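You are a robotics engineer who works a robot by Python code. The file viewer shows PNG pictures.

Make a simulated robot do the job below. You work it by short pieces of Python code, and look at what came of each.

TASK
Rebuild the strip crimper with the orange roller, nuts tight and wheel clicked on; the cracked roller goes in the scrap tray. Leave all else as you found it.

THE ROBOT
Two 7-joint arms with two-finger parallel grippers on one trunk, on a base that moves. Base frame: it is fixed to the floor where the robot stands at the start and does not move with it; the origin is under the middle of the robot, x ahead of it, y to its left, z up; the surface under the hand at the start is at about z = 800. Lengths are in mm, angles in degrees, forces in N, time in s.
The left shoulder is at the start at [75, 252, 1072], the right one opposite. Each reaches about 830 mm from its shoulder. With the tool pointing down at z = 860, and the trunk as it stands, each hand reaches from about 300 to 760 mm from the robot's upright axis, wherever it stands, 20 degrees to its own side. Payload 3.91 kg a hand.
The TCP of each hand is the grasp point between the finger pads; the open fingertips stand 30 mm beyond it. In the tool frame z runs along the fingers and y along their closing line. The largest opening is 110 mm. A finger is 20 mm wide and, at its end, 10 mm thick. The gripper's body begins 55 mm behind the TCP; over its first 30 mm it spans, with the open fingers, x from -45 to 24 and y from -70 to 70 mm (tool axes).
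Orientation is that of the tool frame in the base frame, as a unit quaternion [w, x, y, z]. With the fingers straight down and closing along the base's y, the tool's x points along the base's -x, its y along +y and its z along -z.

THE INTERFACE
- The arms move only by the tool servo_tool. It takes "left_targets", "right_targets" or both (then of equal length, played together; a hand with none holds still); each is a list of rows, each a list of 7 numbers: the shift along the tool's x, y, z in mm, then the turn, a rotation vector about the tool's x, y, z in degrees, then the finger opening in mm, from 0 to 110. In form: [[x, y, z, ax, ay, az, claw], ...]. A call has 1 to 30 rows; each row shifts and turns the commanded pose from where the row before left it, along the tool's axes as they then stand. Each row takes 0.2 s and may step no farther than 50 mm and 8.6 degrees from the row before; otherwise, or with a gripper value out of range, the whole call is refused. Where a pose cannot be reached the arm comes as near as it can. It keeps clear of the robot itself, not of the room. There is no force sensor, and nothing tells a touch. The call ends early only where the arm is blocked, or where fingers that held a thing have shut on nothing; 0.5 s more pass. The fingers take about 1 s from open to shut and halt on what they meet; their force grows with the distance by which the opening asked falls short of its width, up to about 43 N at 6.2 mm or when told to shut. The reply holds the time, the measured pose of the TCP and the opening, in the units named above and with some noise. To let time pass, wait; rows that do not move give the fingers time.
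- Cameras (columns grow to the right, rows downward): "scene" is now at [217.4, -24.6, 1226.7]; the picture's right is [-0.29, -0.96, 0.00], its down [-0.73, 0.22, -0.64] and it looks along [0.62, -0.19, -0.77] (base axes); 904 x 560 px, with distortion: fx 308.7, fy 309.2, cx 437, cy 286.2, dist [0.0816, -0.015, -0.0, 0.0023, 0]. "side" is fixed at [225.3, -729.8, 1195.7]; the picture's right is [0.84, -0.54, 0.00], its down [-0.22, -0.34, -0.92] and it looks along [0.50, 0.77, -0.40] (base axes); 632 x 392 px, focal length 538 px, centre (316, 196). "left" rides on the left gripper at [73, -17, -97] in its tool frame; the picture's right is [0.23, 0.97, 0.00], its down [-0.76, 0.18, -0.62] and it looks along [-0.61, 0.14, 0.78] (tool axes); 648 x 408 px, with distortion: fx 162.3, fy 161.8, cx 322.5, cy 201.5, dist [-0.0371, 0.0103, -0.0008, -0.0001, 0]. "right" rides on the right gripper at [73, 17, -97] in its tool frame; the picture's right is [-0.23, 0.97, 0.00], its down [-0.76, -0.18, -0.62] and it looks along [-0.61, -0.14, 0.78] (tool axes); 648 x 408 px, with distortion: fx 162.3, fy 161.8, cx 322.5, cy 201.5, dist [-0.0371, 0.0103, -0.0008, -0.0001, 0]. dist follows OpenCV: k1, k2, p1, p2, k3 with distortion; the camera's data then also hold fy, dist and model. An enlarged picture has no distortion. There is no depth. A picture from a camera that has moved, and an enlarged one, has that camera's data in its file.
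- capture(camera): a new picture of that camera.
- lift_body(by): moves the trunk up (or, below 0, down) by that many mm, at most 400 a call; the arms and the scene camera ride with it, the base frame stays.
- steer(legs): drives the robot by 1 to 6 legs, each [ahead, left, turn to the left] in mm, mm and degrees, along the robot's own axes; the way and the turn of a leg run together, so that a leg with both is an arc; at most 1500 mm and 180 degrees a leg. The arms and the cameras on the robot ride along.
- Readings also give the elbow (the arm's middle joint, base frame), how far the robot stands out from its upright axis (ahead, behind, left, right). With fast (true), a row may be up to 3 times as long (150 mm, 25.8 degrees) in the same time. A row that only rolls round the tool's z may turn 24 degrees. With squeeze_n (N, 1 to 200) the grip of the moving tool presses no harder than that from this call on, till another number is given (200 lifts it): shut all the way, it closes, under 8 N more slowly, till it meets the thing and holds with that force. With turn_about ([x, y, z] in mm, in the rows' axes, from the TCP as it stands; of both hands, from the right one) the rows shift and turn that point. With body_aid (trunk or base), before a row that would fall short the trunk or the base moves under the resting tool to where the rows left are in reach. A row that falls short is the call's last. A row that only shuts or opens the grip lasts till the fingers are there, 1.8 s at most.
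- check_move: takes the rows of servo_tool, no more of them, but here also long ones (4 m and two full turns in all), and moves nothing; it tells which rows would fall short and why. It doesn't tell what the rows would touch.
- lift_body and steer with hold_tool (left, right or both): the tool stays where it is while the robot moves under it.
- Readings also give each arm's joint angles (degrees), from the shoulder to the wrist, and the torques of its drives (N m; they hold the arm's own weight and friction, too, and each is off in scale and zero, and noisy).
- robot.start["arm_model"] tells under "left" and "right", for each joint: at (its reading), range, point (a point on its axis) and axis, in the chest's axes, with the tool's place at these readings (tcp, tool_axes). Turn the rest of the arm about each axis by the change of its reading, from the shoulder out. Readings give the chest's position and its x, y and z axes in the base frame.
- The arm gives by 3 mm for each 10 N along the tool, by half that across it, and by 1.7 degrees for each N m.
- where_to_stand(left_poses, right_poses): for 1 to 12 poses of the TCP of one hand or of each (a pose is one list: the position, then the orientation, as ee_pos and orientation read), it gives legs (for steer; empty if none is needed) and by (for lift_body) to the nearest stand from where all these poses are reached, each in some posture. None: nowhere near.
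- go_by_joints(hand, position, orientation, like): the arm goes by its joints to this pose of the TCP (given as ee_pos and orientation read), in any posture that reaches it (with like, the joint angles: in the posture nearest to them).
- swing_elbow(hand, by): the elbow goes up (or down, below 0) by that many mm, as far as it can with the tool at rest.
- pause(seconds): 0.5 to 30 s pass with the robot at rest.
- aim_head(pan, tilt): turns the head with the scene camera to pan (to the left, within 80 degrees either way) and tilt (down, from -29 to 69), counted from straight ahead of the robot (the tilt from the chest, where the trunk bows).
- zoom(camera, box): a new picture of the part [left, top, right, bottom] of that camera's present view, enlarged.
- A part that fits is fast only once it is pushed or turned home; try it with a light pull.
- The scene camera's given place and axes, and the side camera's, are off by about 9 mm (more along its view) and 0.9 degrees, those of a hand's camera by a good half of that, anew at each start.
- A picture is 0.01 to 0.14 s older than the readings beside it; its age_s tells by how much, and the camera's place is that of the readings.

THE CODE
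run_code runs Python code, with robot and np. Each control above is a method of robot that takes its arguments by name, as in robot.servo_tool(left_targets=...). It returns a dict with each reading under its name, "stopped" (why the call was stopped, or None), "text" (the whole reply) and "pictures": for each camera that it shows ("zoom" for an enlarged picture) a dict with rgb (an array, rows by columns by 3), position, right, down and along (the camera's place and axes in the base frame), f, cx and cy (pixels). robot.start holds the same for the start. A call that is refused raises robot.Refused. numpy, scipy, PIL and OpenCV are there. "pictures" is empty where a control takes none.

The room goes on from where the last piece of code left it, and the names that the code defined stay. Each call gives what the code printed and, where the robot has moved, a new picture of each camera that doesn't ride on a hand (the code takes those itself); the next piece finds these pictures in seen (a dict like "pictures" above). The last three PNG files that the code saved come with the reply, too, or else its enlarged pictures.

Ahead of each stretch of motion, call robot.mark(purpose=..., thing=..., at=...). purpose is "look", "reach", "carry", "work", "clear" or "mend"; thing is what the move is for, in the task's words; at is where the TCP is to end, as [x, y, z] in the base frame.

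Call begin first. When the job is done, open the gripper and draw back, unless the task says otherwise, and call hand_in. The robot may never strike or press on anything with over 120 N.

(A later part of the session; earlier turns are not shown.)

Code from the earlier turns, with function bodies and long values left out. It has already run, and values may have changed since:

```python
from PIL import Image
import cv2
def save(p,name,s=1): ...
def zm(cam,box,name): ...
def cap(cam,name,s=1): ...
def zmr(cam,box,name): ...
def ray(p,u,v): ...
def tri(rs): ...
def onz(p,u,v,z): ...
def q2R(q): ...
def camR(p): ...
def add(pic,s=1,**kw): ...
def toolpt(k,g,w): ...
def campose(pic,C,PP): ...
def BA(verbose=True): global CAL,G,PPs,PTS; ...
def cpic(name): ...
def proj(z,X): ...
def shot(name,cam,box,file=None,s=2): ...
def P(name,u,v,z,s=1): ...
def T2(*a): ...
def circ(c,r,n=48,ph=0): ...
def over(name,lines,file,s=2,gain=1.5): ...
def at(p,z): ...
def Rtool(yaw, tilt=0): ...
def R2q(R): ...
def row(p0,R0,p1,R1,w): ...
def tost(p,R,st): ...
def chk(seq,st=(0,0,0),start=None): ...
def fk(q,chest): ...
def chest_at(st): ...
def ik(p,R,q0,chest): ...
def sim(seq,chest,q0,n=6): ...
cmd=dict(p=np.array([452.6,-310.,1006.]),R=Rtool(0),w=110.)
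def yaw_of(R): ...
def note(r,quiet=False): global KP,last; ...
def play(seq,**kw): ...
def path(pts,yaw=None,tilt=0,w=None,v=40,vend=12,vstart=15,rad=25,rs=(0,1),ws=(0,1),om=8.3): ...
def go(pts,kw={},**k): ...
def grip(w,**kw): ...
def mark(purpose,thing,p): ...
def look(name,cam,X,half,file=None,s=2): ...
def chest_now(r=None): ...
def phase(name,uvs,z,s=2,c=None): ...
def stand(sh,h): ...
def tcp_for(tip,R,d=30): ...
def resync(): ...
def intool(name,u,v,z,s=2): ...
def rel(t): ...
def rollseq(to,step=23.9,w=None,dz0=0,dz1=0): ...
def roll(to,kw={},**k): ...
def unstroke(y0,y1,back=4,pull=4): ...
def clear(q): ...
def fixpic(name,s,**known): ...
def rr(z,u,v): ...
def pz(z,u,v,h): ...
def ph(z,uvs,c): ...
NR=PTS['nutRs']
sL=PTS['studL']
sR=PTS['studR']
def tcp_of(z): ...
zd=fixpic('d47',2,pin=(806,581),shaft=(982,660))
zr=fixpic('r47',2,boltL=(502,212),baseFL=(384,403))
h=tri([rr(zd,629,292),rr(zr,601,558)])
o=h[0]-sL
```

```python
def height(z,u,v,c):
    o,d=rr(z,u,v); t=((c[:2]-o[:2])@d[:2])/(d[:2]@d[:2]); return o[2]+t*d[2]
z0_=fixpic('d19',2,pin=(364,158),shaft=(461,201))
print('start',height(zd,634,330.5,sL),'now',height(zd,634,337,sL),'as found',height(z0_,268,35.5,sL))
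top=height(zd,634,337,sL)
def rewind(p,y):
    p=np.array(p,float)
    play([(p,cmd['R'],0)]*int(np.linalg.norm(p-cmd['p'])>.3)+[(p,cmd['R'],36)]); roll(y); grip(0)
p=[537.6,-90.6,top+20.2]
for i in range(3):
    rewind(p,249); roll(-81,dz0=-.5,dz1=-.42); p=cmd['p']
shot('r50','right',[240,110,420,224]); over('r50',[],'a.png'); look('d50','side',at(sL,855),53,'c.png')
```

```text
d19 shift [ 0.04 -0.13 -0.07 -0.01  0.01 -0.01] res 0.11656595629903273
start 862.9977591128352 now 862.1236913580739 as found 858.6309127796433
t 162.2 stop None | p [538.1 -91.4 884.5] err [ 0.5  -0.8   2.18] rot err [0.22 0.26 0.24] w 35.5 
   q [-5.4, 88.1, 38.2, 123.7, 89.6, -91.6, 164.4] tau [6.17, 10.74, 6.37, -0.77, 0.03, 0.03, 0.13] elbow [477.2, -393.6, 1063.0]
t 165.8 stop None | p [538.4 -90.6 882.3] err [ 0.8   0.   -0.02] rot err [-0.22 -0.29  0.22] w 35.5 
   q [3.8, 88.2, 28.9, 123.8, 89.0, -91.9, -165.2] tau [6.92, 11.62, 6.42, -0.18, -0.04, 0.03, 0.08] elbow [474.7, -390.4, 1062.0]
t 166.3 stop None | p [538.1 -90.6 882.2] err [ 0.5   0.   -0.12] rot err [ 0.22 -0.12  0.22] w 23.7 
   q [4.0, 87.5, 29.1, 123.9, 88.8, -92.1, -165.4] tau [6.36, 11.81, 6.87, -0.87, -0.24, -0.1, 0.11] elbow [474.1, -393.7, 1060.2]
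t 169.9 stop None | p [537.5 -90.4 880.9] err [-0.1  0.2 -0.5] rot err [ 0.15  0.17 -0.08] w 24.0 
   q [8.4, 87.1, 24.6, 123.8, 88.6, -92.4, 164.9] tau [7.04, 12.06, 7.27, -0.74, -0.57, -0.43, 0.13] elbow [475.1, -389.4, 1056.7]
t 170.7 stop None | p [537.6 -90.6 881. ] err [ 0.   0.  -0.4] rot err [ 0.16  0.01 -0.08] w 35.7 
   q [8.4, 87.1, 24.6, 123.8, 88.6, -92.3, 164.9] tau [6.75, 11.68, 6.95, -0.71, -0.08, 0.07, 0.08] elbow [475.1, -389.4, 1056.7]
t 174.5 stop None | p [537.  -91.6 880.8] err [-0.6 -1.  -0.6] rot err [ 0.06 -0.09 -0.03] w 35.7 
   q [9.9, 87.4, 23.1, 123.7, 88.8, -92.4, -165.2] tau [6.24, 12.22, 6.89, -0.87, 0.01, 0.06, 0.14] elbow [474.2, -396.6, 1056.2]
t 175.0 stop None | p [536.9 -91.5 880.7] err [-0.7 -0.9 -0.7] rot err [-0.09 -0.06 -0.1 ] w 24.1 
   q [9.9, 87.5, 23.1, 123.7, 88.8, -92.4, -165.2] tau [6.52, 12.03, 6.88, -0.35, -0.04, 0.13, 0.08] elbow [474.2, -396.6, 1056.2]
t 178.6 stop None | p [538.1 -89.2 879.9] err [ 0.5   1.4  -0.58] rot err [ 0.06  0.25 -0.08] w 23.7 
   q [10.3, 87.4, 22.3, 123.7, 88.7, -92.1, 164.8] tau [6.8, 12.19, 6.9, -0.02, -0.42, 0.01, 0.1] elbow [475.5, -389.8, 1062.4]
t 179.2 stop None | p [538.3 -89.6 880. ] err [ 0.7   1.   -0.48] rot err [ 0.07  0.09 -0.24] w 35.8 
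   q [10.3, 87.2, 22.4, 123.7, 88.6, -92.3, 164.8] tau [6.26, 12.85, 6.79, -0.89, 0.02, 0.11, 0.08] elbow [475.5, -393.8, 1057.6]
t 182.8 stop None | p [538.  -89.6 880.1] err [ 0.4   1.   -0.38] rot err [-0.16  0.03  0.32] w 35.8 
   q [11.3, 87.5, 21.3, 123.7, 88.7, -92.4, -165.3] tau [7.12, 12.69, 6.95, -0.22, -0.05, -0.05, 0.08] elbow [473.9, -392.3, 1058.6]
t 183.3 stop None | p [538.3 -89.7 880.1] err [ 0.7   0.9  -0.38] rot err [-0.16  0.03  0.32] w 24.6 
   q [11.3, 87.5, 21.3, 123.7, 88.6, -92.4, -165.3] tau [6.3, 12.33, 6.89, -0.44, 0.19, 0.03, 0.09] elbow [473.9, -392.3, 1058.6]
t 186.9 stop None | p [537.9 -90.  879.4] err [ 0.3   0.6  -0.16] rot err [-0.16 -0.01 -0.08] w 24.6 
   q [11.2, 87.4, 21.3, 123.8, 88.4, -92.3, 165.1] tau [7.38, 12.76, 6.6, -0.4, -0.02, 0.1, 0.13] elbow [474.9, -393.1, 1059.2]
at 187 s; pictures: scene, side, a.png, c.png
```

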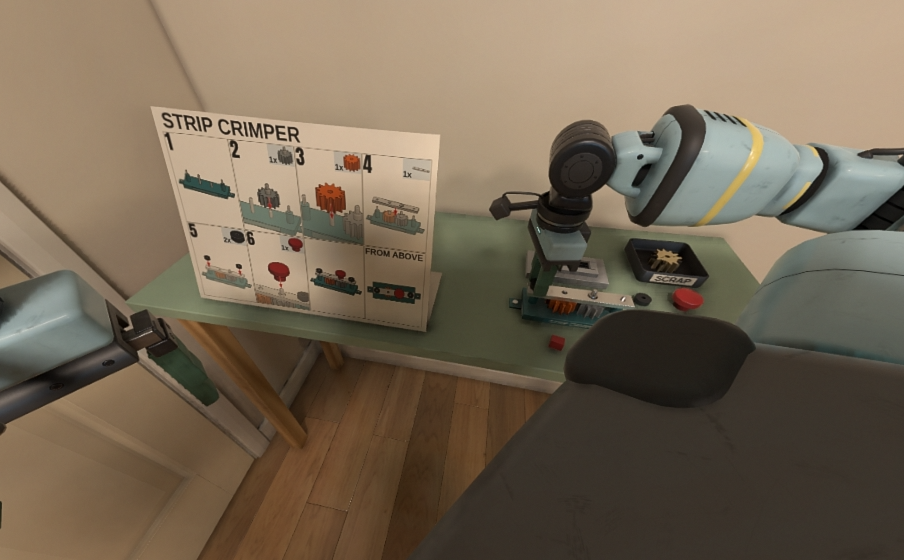

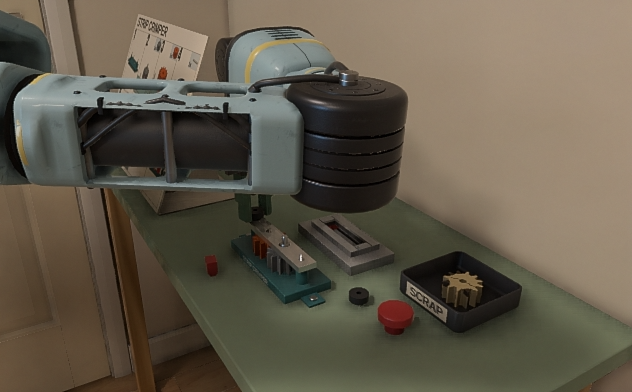

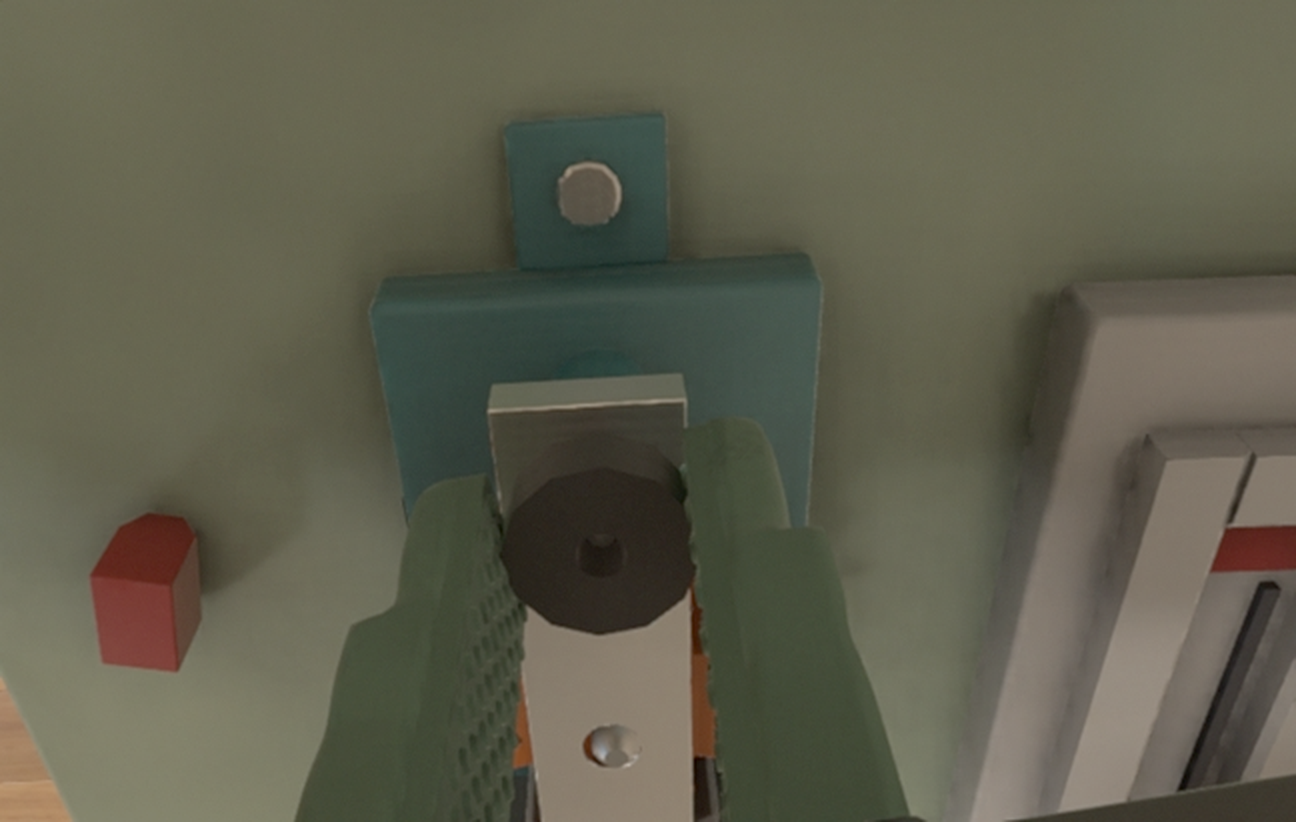

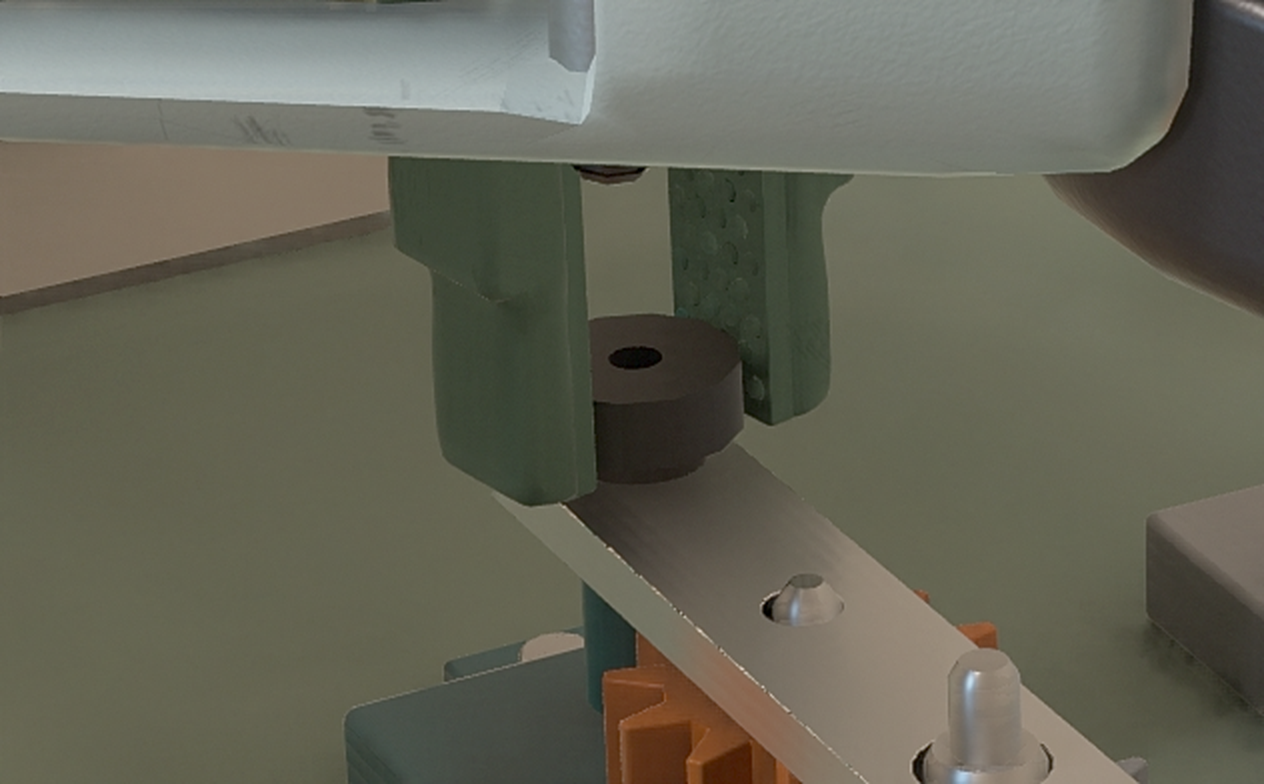

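```python
print(height(zd,635,357.5,sL))
rewind(cmd['p'],249)
shot('r51','right',[240,110,420,224])
roll(129,dz0=-.3,dz1=-.2)
def step(d):
    cmd['yaw']+=d; r=play([(cmd['p'],Rtool(cmd['yaw']),cmd['w'])]); return r['right_joint torques'][6]-.09
tq=last['right_joint torques'][6]-.09
while abs(tq)<.18 and cmd['yaw']>-61: tq=step(-20)
print(cmd['yaw'],tq)
shot('r52','right',[240,110,420,224]); over('r52',[],'a.png'); over('r51',[],'b.png'); look('d52','side',at(sL,855),53,'c.png')
```

```text
859.3553937327811
t 187.4 stop None | p [538.  -90.  879.4] err [ 0.4   0.6  -0.16] rot err [-0.16 -0.01 -0.08] w 36.0 
   q [11.2, 87.4, 21.3, 123.8, 88.4, -92.3, 165.1] tau [6.34, 12.42, 6.53, 0.03, -0.06, 0.09, 0.08] elbow [474.9, -393.1, 1059.2]
t 191.1 stop None | p [538.2 -91.5 879.4] err [ 0.6  -0.9  -0.16] rot err [-0.29  0.22 -0.03] w 36.0 
   q [13.6, 87.2, 19.0, 123.6, 88.4, -92.6, -165.1] tau [7.11, 12.18, 7.18, 0.22, -0.06, -0.08, 0.13] elbow [472.7, -391.7, 1060.2]
t 191.6 stop None | p [538.  -91.5 879.6] err [ 0.4  -0.9   0.04] rot err [-0.13  0.19 -0.03] w 23.7 
   q [13.7, 87.1, 19.0, 123.6, 88.4, -92.6, -165.2] tau [7.1, 13.08, 6.88, -0.6, -0.15, 0.04, 0.13] elbow [473.4, -392.4, 1055.3]
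t 193.4 stop None | p [538.  -91.9 879.3] err [ 0.4  -1.3   0.24] rot err [ 0.15  0.05 -0.18] w 23.7 
   q [10.4, 87.0, 21.9, 123.7, 88.2, -92.1, -45.2] tau [7.26, 11.69, 6.86, 0.13, 0.03, 0.49, 0.15] elbow [474.5, -394.0, 1058.2]
t 194.0 stop None | p [538.  -91.9 879.3] err [ 0.4  -1.3   0.24] rot err [0.16 0.03 0.38] w 23.7 
   q [10.9, 86.9, 21.5, 123.8, 88.1, -92.2, -25.7] tau [7.86, 12.54, 8.05, 0.1, 0.19, 0.5, 0.4] elbow [473.2, -392.9, 1057.9]
109 0.31000000000000005
at 194 s; pictures: scene, side, a.png, b.png, c.png
```

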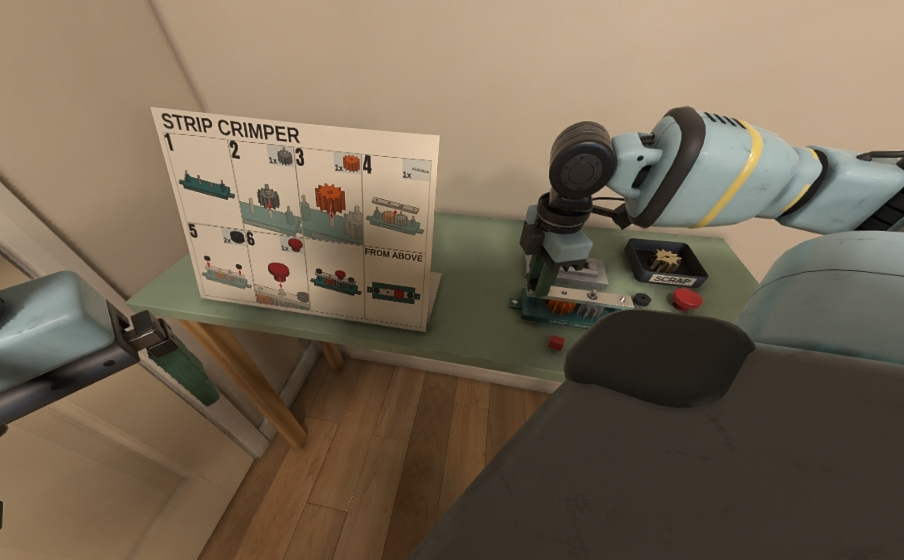

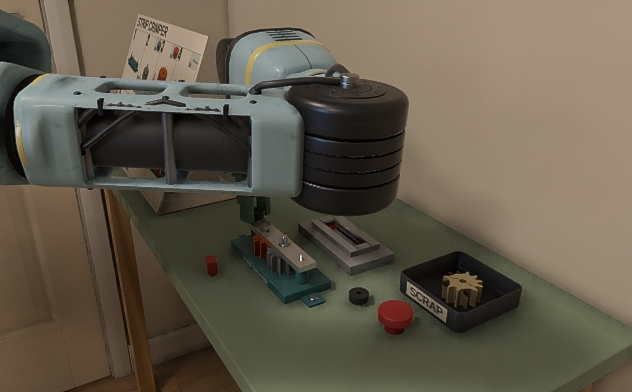

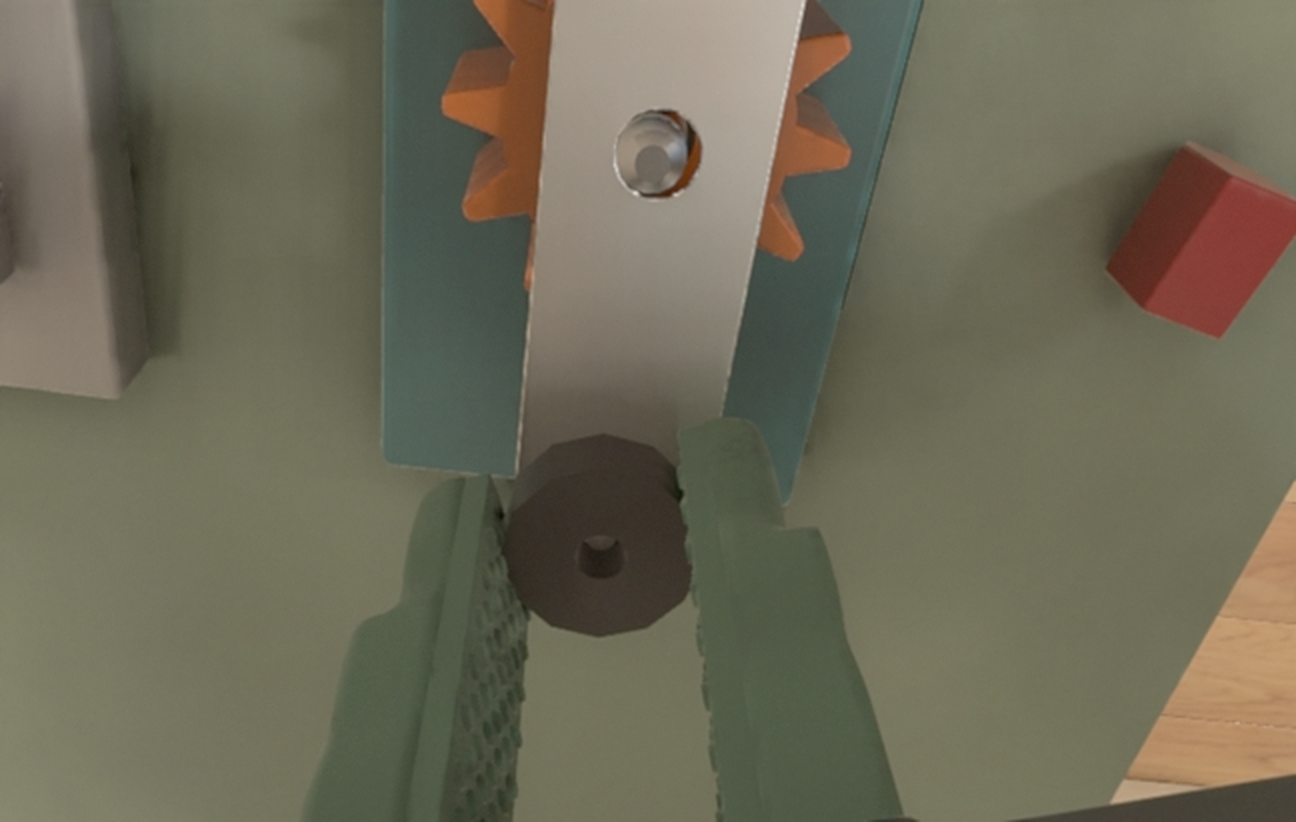

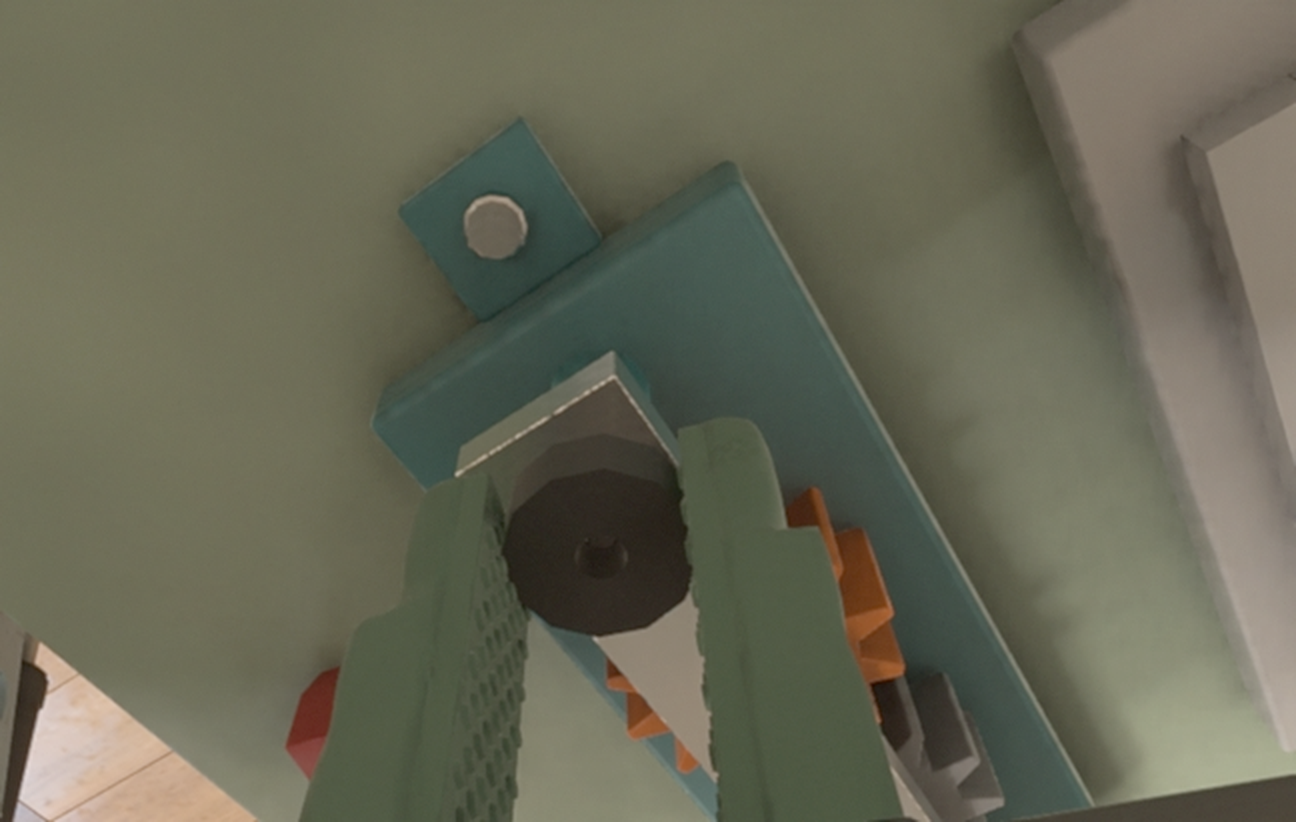

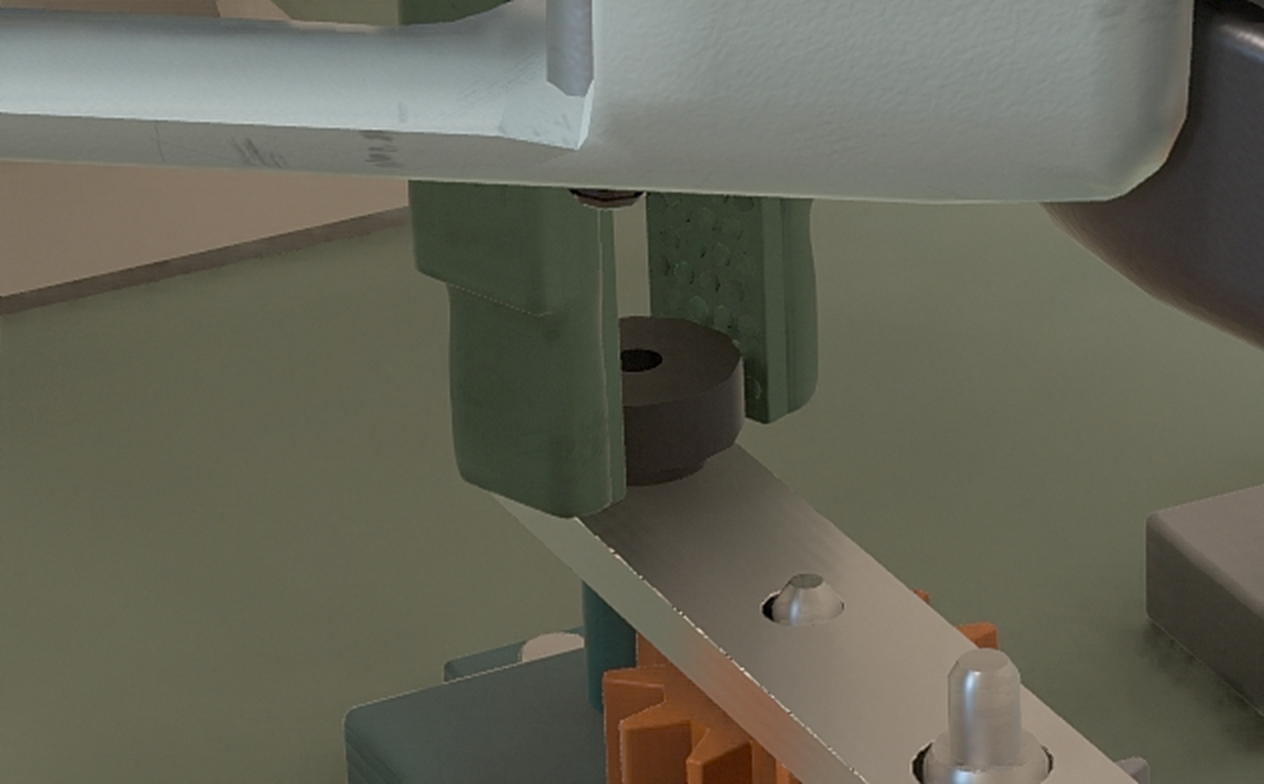

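```python
def crop(name,X,half=22,n=600):
    z=cpic(name); uv=proj(z,X)[0]; dep=(np.array(X)-z['position'])@z['along']; hp=half*z['f']/dep
    M=np.array([[2*hp/n,0,uv[0]-hp],[0,2*hp/n,uv[1]-hp]])
    im=cv2.warpAffine(z['rgb'],M,(n,n),flags=cv2.INTER_CUBIC|cv2.WARP_INVERSE_MAP); im=(255*(im/255.)**.55).astype(np.uint8); im[::50,::3]=(0,255,255); return im
Image.fromarray(np.hstack([crop(n,at(sL,853)) for n in('d1','d19','d52')])).save('b.png')
print(step(-10))
shot('r53','right',[240,110,420,224]); over('r53',[],'a.png')
```

```text
t 194.7 stop None | p [537.9 -91.9 879.3] err [ 0.3  -1.3   0.24] rot err [0.   0.   0.49] w 23.7 
   q [11.1, 87.2, 21.2, 123.8, 88.2, -92.1, -15.6] tau [7.64, 12.54, 7.35, -0.22, 0.19, 0.76, 0.56] elbow [474.9, -392.9, 1060.2]
0.4700000000000001
at 195 s; pictures: scene, side, b.png, a.png
```

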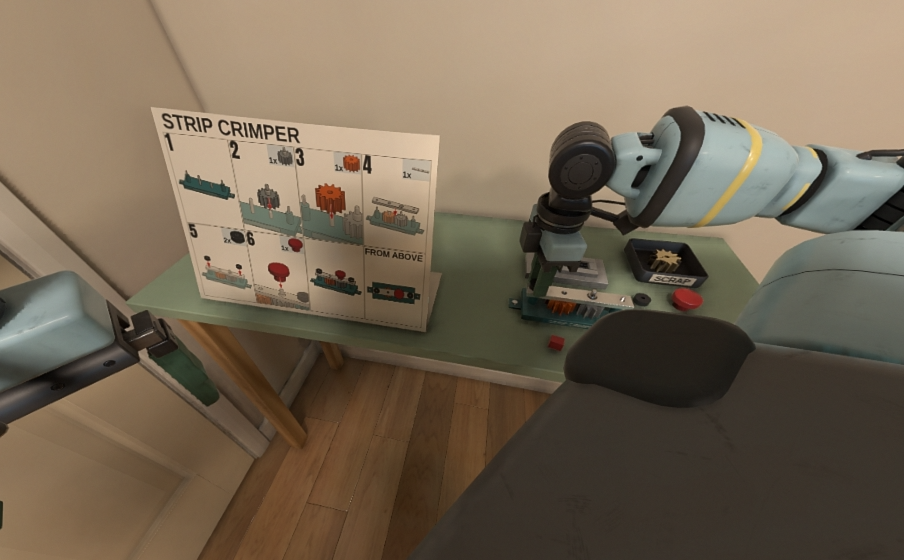

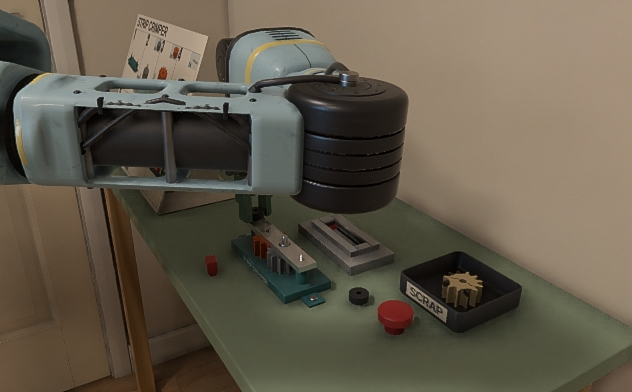

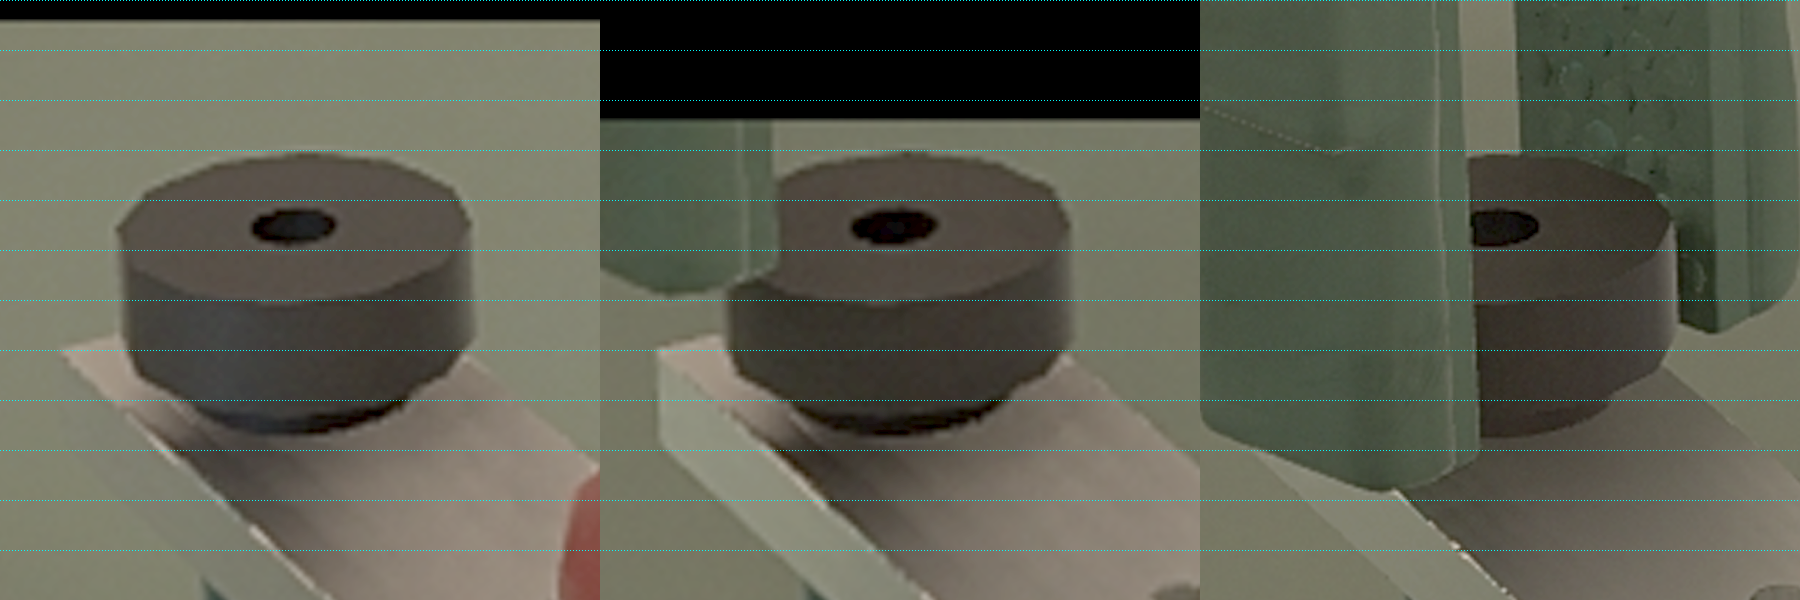

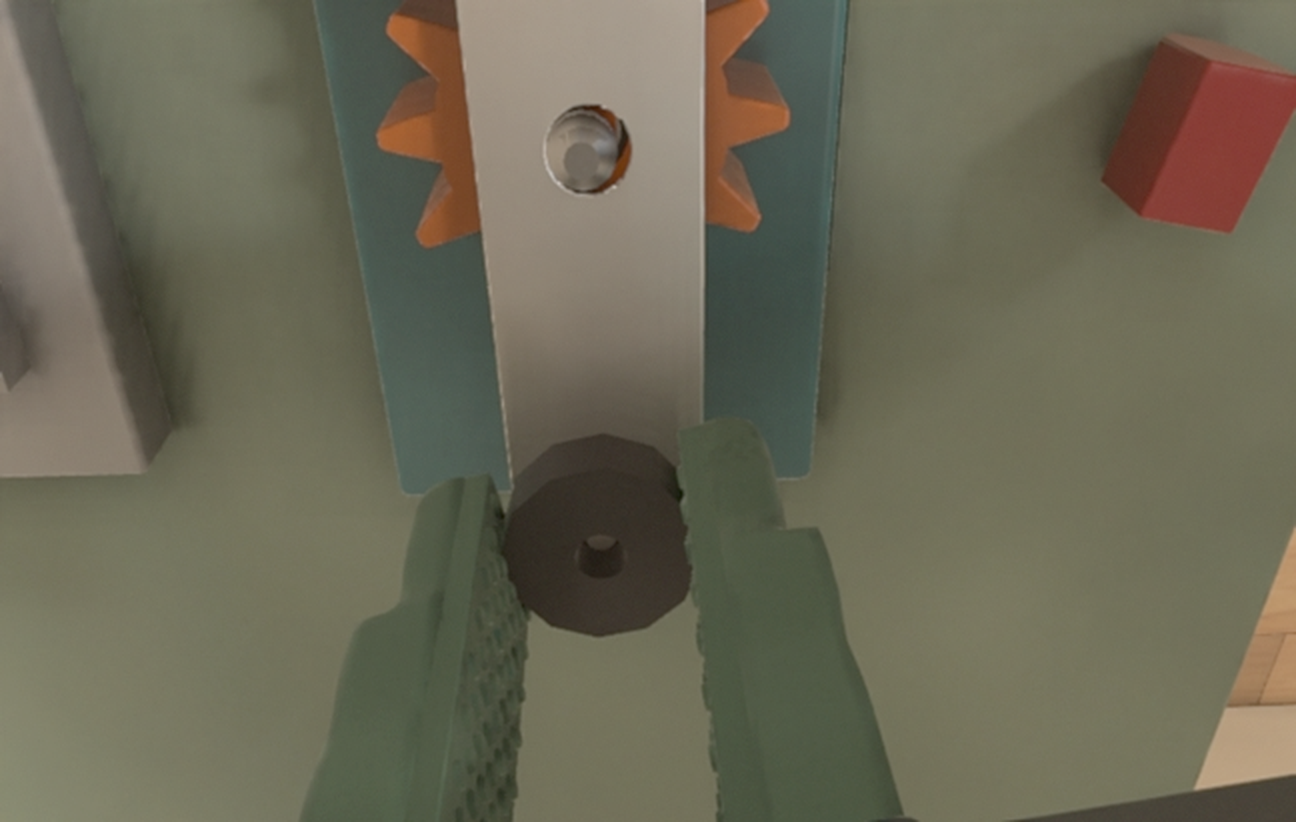

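```python
def holey(name,X):
    z=cpic(name); uv=proj(z,X)[0]; dep=(np.array(X)-z['position'])@z['along']; hp=4*z['f']/dep; n=160
    M=np.array([[2*hp/n,0,uv[0]-hp],[0,2*hp/n,uv[1]-hp]])
    im=cv2.warpAffine(z['rgb'].astype(np.float32),M,(n,n),flags=cv2.INTER_LINEAR|cv2.WARP_INVERSE_MAP).mean(2)
    pr=im[:,65:115].mean(1); w=np.clip(np.r_[pr[:25],pr[-25:]].mean()-pr-3,0,None); return -((w*np.arange(n)).sum()/w.sum()-80)/20/.9
print([(n,round(holey(n,at(sL,859)),3)) for n in('d1','d19','df','d3','d50','d52')])
print(step(-15))
shot('r54','right',[240,110,420,224]); over('r54',[],'a.png')
```

```text
[('d1', np.float64(0.008)), ('d19', np.float64(-0.015)), ('df', np.float64(0.058)), ('d3', np.float64(0.152)), ('d50', np.float64(0.229)), ('d52', np.float64(-0.103))]
t 195.2 stop None | p [537.9 -91.3 879.3] err [ 0.3  -0.7   0.24] rot err [-0.32  0.02  1.22] w 24.3 
   q [11.3, 87.6, 20.7, 123.7, 88.4, -91.9, -1.2] tau [7.8, 12.39, 7.73, -0.91, 0.23, 0.45, 0.67] elbow [474.2, -392.2, 1061.1]
0.5800000000000001
at 195 s; pictures: scene, side, a.png
```

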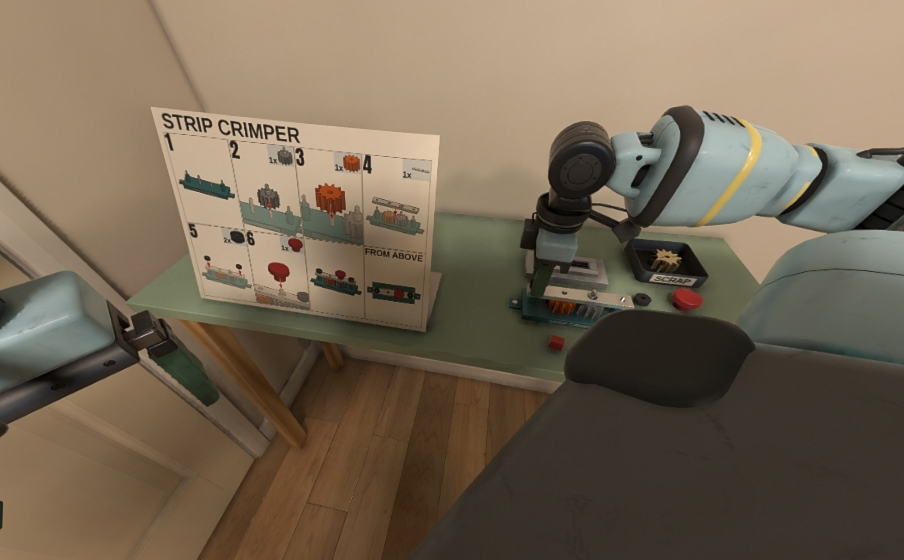

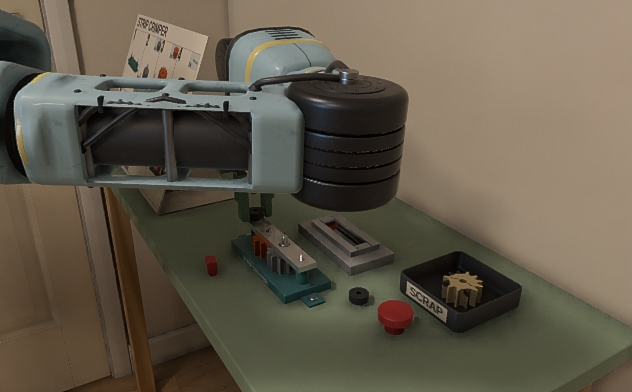

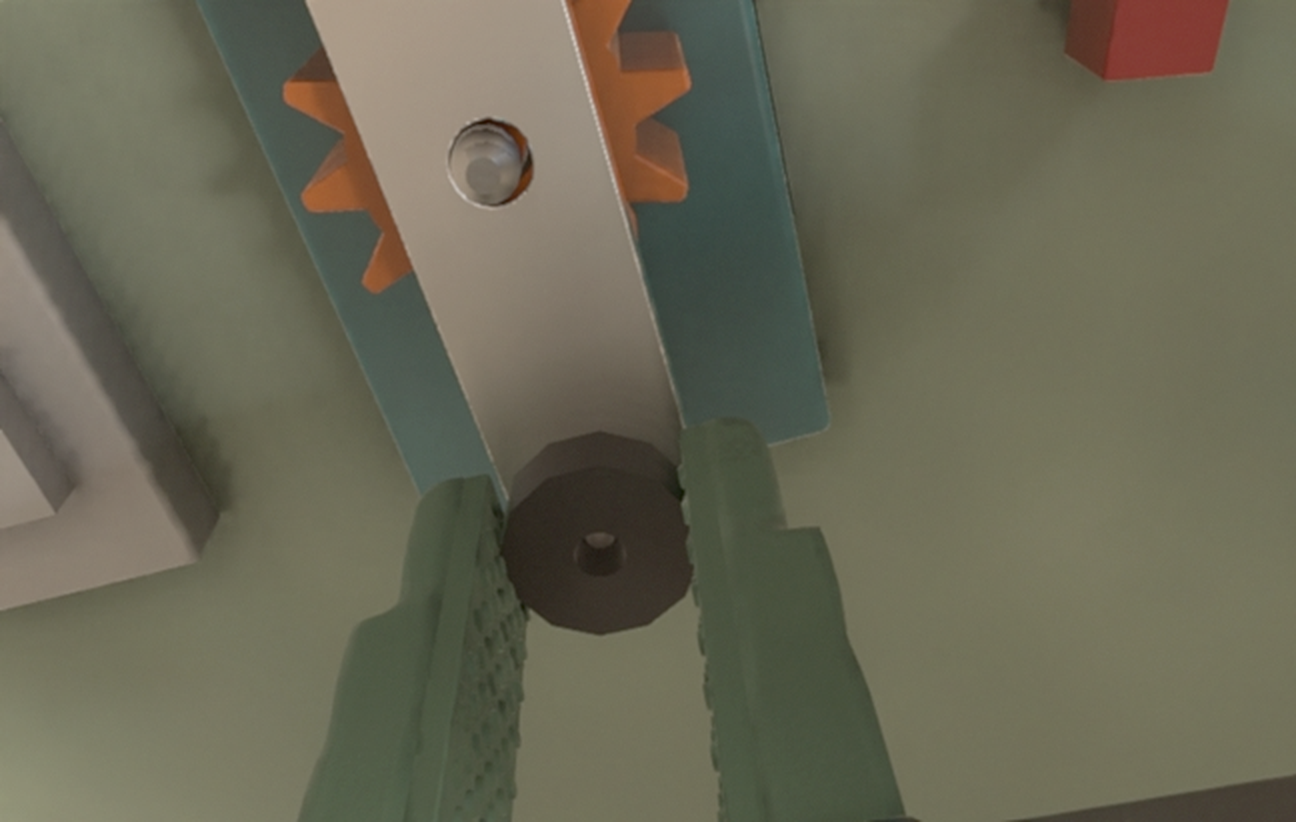

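```python
mark('clear','left nut',at(sL,910))
grip(38)
mark('reach','right nut',at(NR,833))
go([at(cmd['p'],912),at(NR,905)+[.8,.6,0],at(NR,848)+[.8,.6,0]],yaw=146.6,rs=(.12,.85),vstart=10,vend=6,rad=18)
look('r55','right',NR+[-12,8,0],100,'a.png'); look('s55','scene',[545,-190,835],100,'b.png',1.5)
```

```text
t 195.8 stop None | p [537.3 -89.6 879.7] err [-0.3   1.    0.64] rot err [-0.16  0.01  0.16] w 37.7 
   q [11.3, 88.0, 20.6, 123.6, 88.6, -91.6, -0.2] tau [6.81, 11.5, 6.77, -0.84, -0.11, -0.1, 0.12] elbow [477.2, -391.5, 1063.8]
t 198.6 stop None | p [ 583.  -287.1  847.7] err [ 1.32 -1.54 -0.3 ] rot err [-0.04  0.25  0.05] w 37.7 
   q [-36.2, 60.0, 71.8, 115.5, 80.8, -96.1, -98.7] tau [0.39, 5.11, 6.56, 0.98, -0.13, 0.01, 0.03] elbow [353.7, -496.9, 1010.7]
at 199 s; pictures: scene, side, a.png, b.png
```

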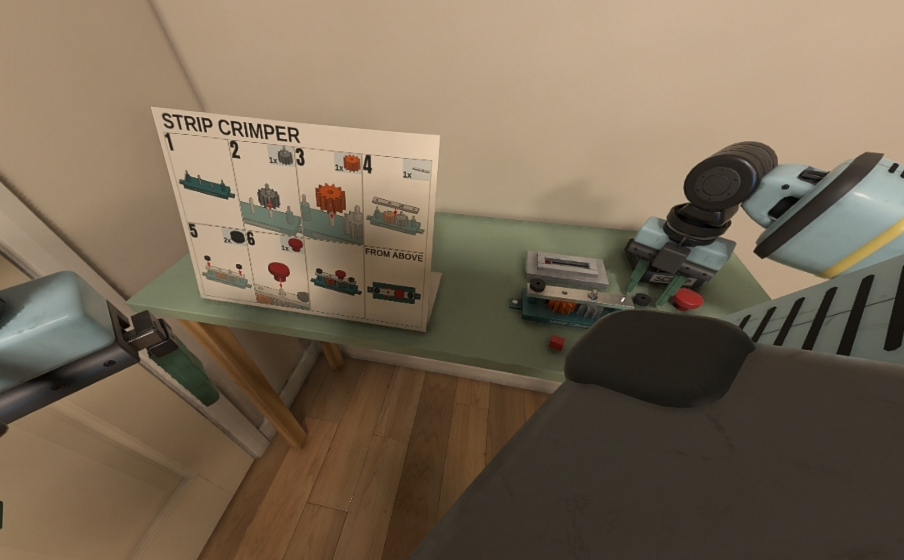

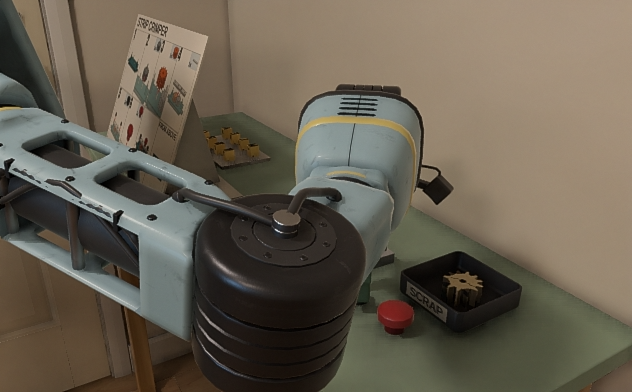

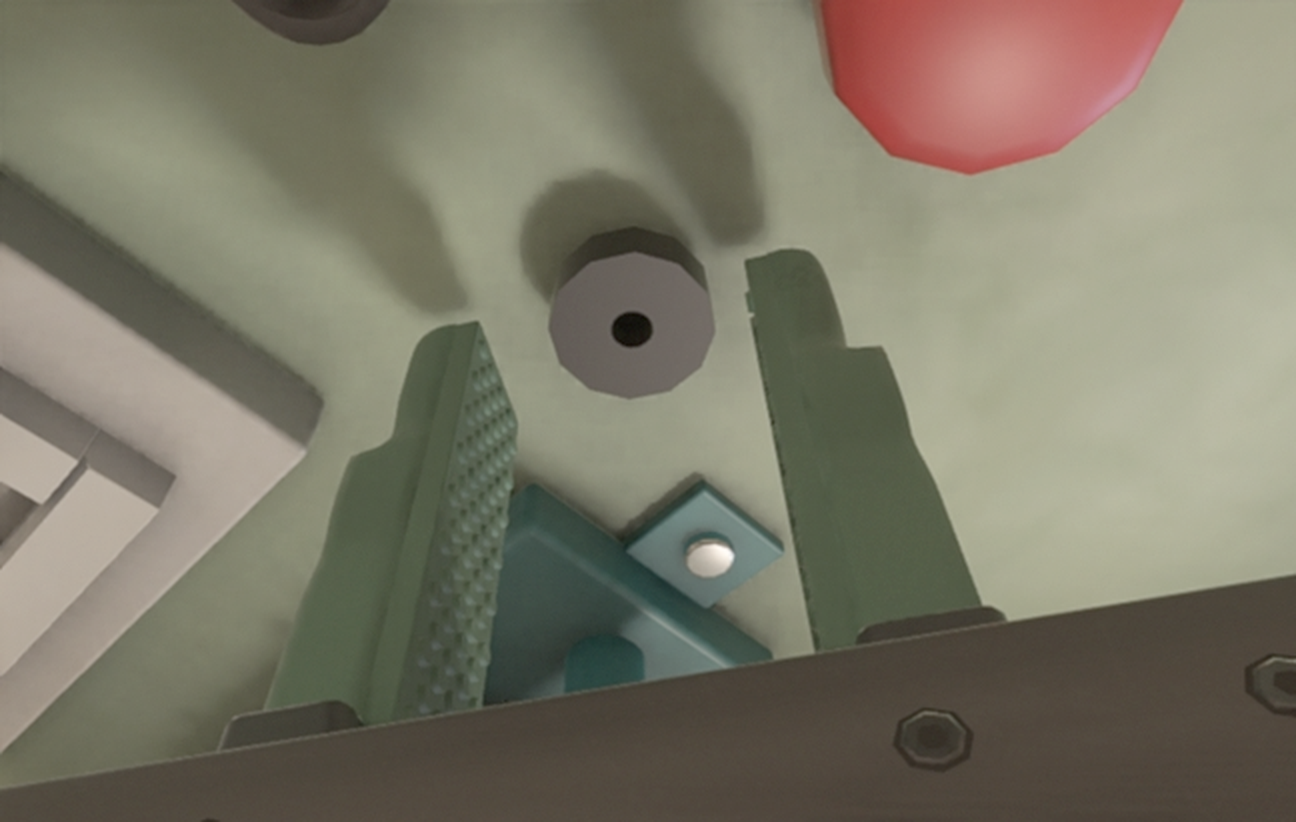

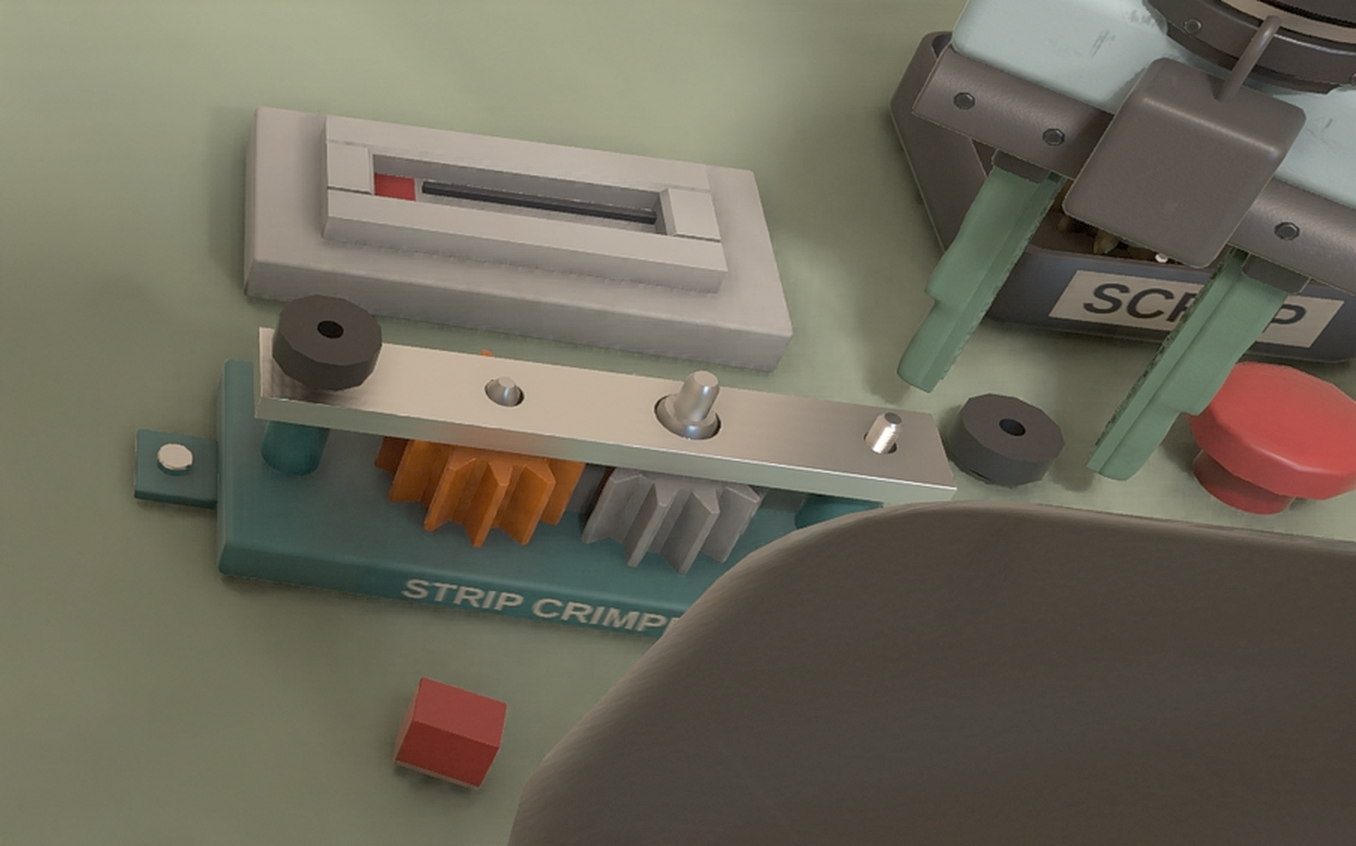

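```python
zr=fixpic('r55',2,nutRs=(632,329),boltR=(709,558)); t=tcp_of(zr); print('tcp',t)
d=at(NR,832.6)-t; d[2]=832.6-cmd['p'][2]
go([cmd['p']+d],vend=4)
grip(0)
assert 22<last['right_gripper_width']<26
mark('carry','right nut',at(sR,883))
cR=np.array([533.9,-226.2,0])
go([at(cmd['p'],902),at(cR,904),at(cR,889.5)],vstart=8,vend=3,rad=12,v=30)
shot('r56','right',[220,100,430,232]); over('r56',[],'a.png'); look('s56','scene',at(sR,855)+[0,30,0],75,'b.png',1.5)
```

```text
r55 shift [-0.62  1.2   0.48  0.06  0.03 -0.02] res 0.1759988290220139
tcp [ 582.35 -285.77  848.27]
t 199.4 stop None | p [ 579.9 -286.7  833.4] err [-0.31 -0.75  0.8 ] rot err [-0.04  0.25 -0.06] w 37.7 
   q [-36.3, 59.4, 69.3, 115.6, 79.5, -93.8, -98.7] tau [-0.7, 4.94, 6.88, 1.14, -0.14, 0.09, 0.05] elbow [355.2, -494.0, 1008.7]
t 199.9 stop None | p [ 579.8 -286.7  833.4] err [-0.41 -0.75  0.8 ] rot err [-0.04  0.25 -0.06] w 23.8 
   q [-36.3, 59.4, 69.3, 115.6, 79.5, -93.8, -98.7] tau [-0.6, 5.63, 6.92, 1.2, -0.03, -0.03, 0.07] elbow [354.0, -493.6, 1009.4]
t 201.7 stop None | p [ 534.1 -226.5  889. ] err [ 0.2 -0.3 -0.5] rot err [ 0.03  0.11 -0.06] w 23.9 
   q [-39.9, 64.1, 79.1, 128.1, 87.4, -99.5, -82.7] tau [0.68, 3.62, 6.21, -0.29, -0.18, 0.05, 0.0] elbow [372.8, -486.5, 1028.8]
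at 202 s; pictures: scene, side, a.png, b.png
```

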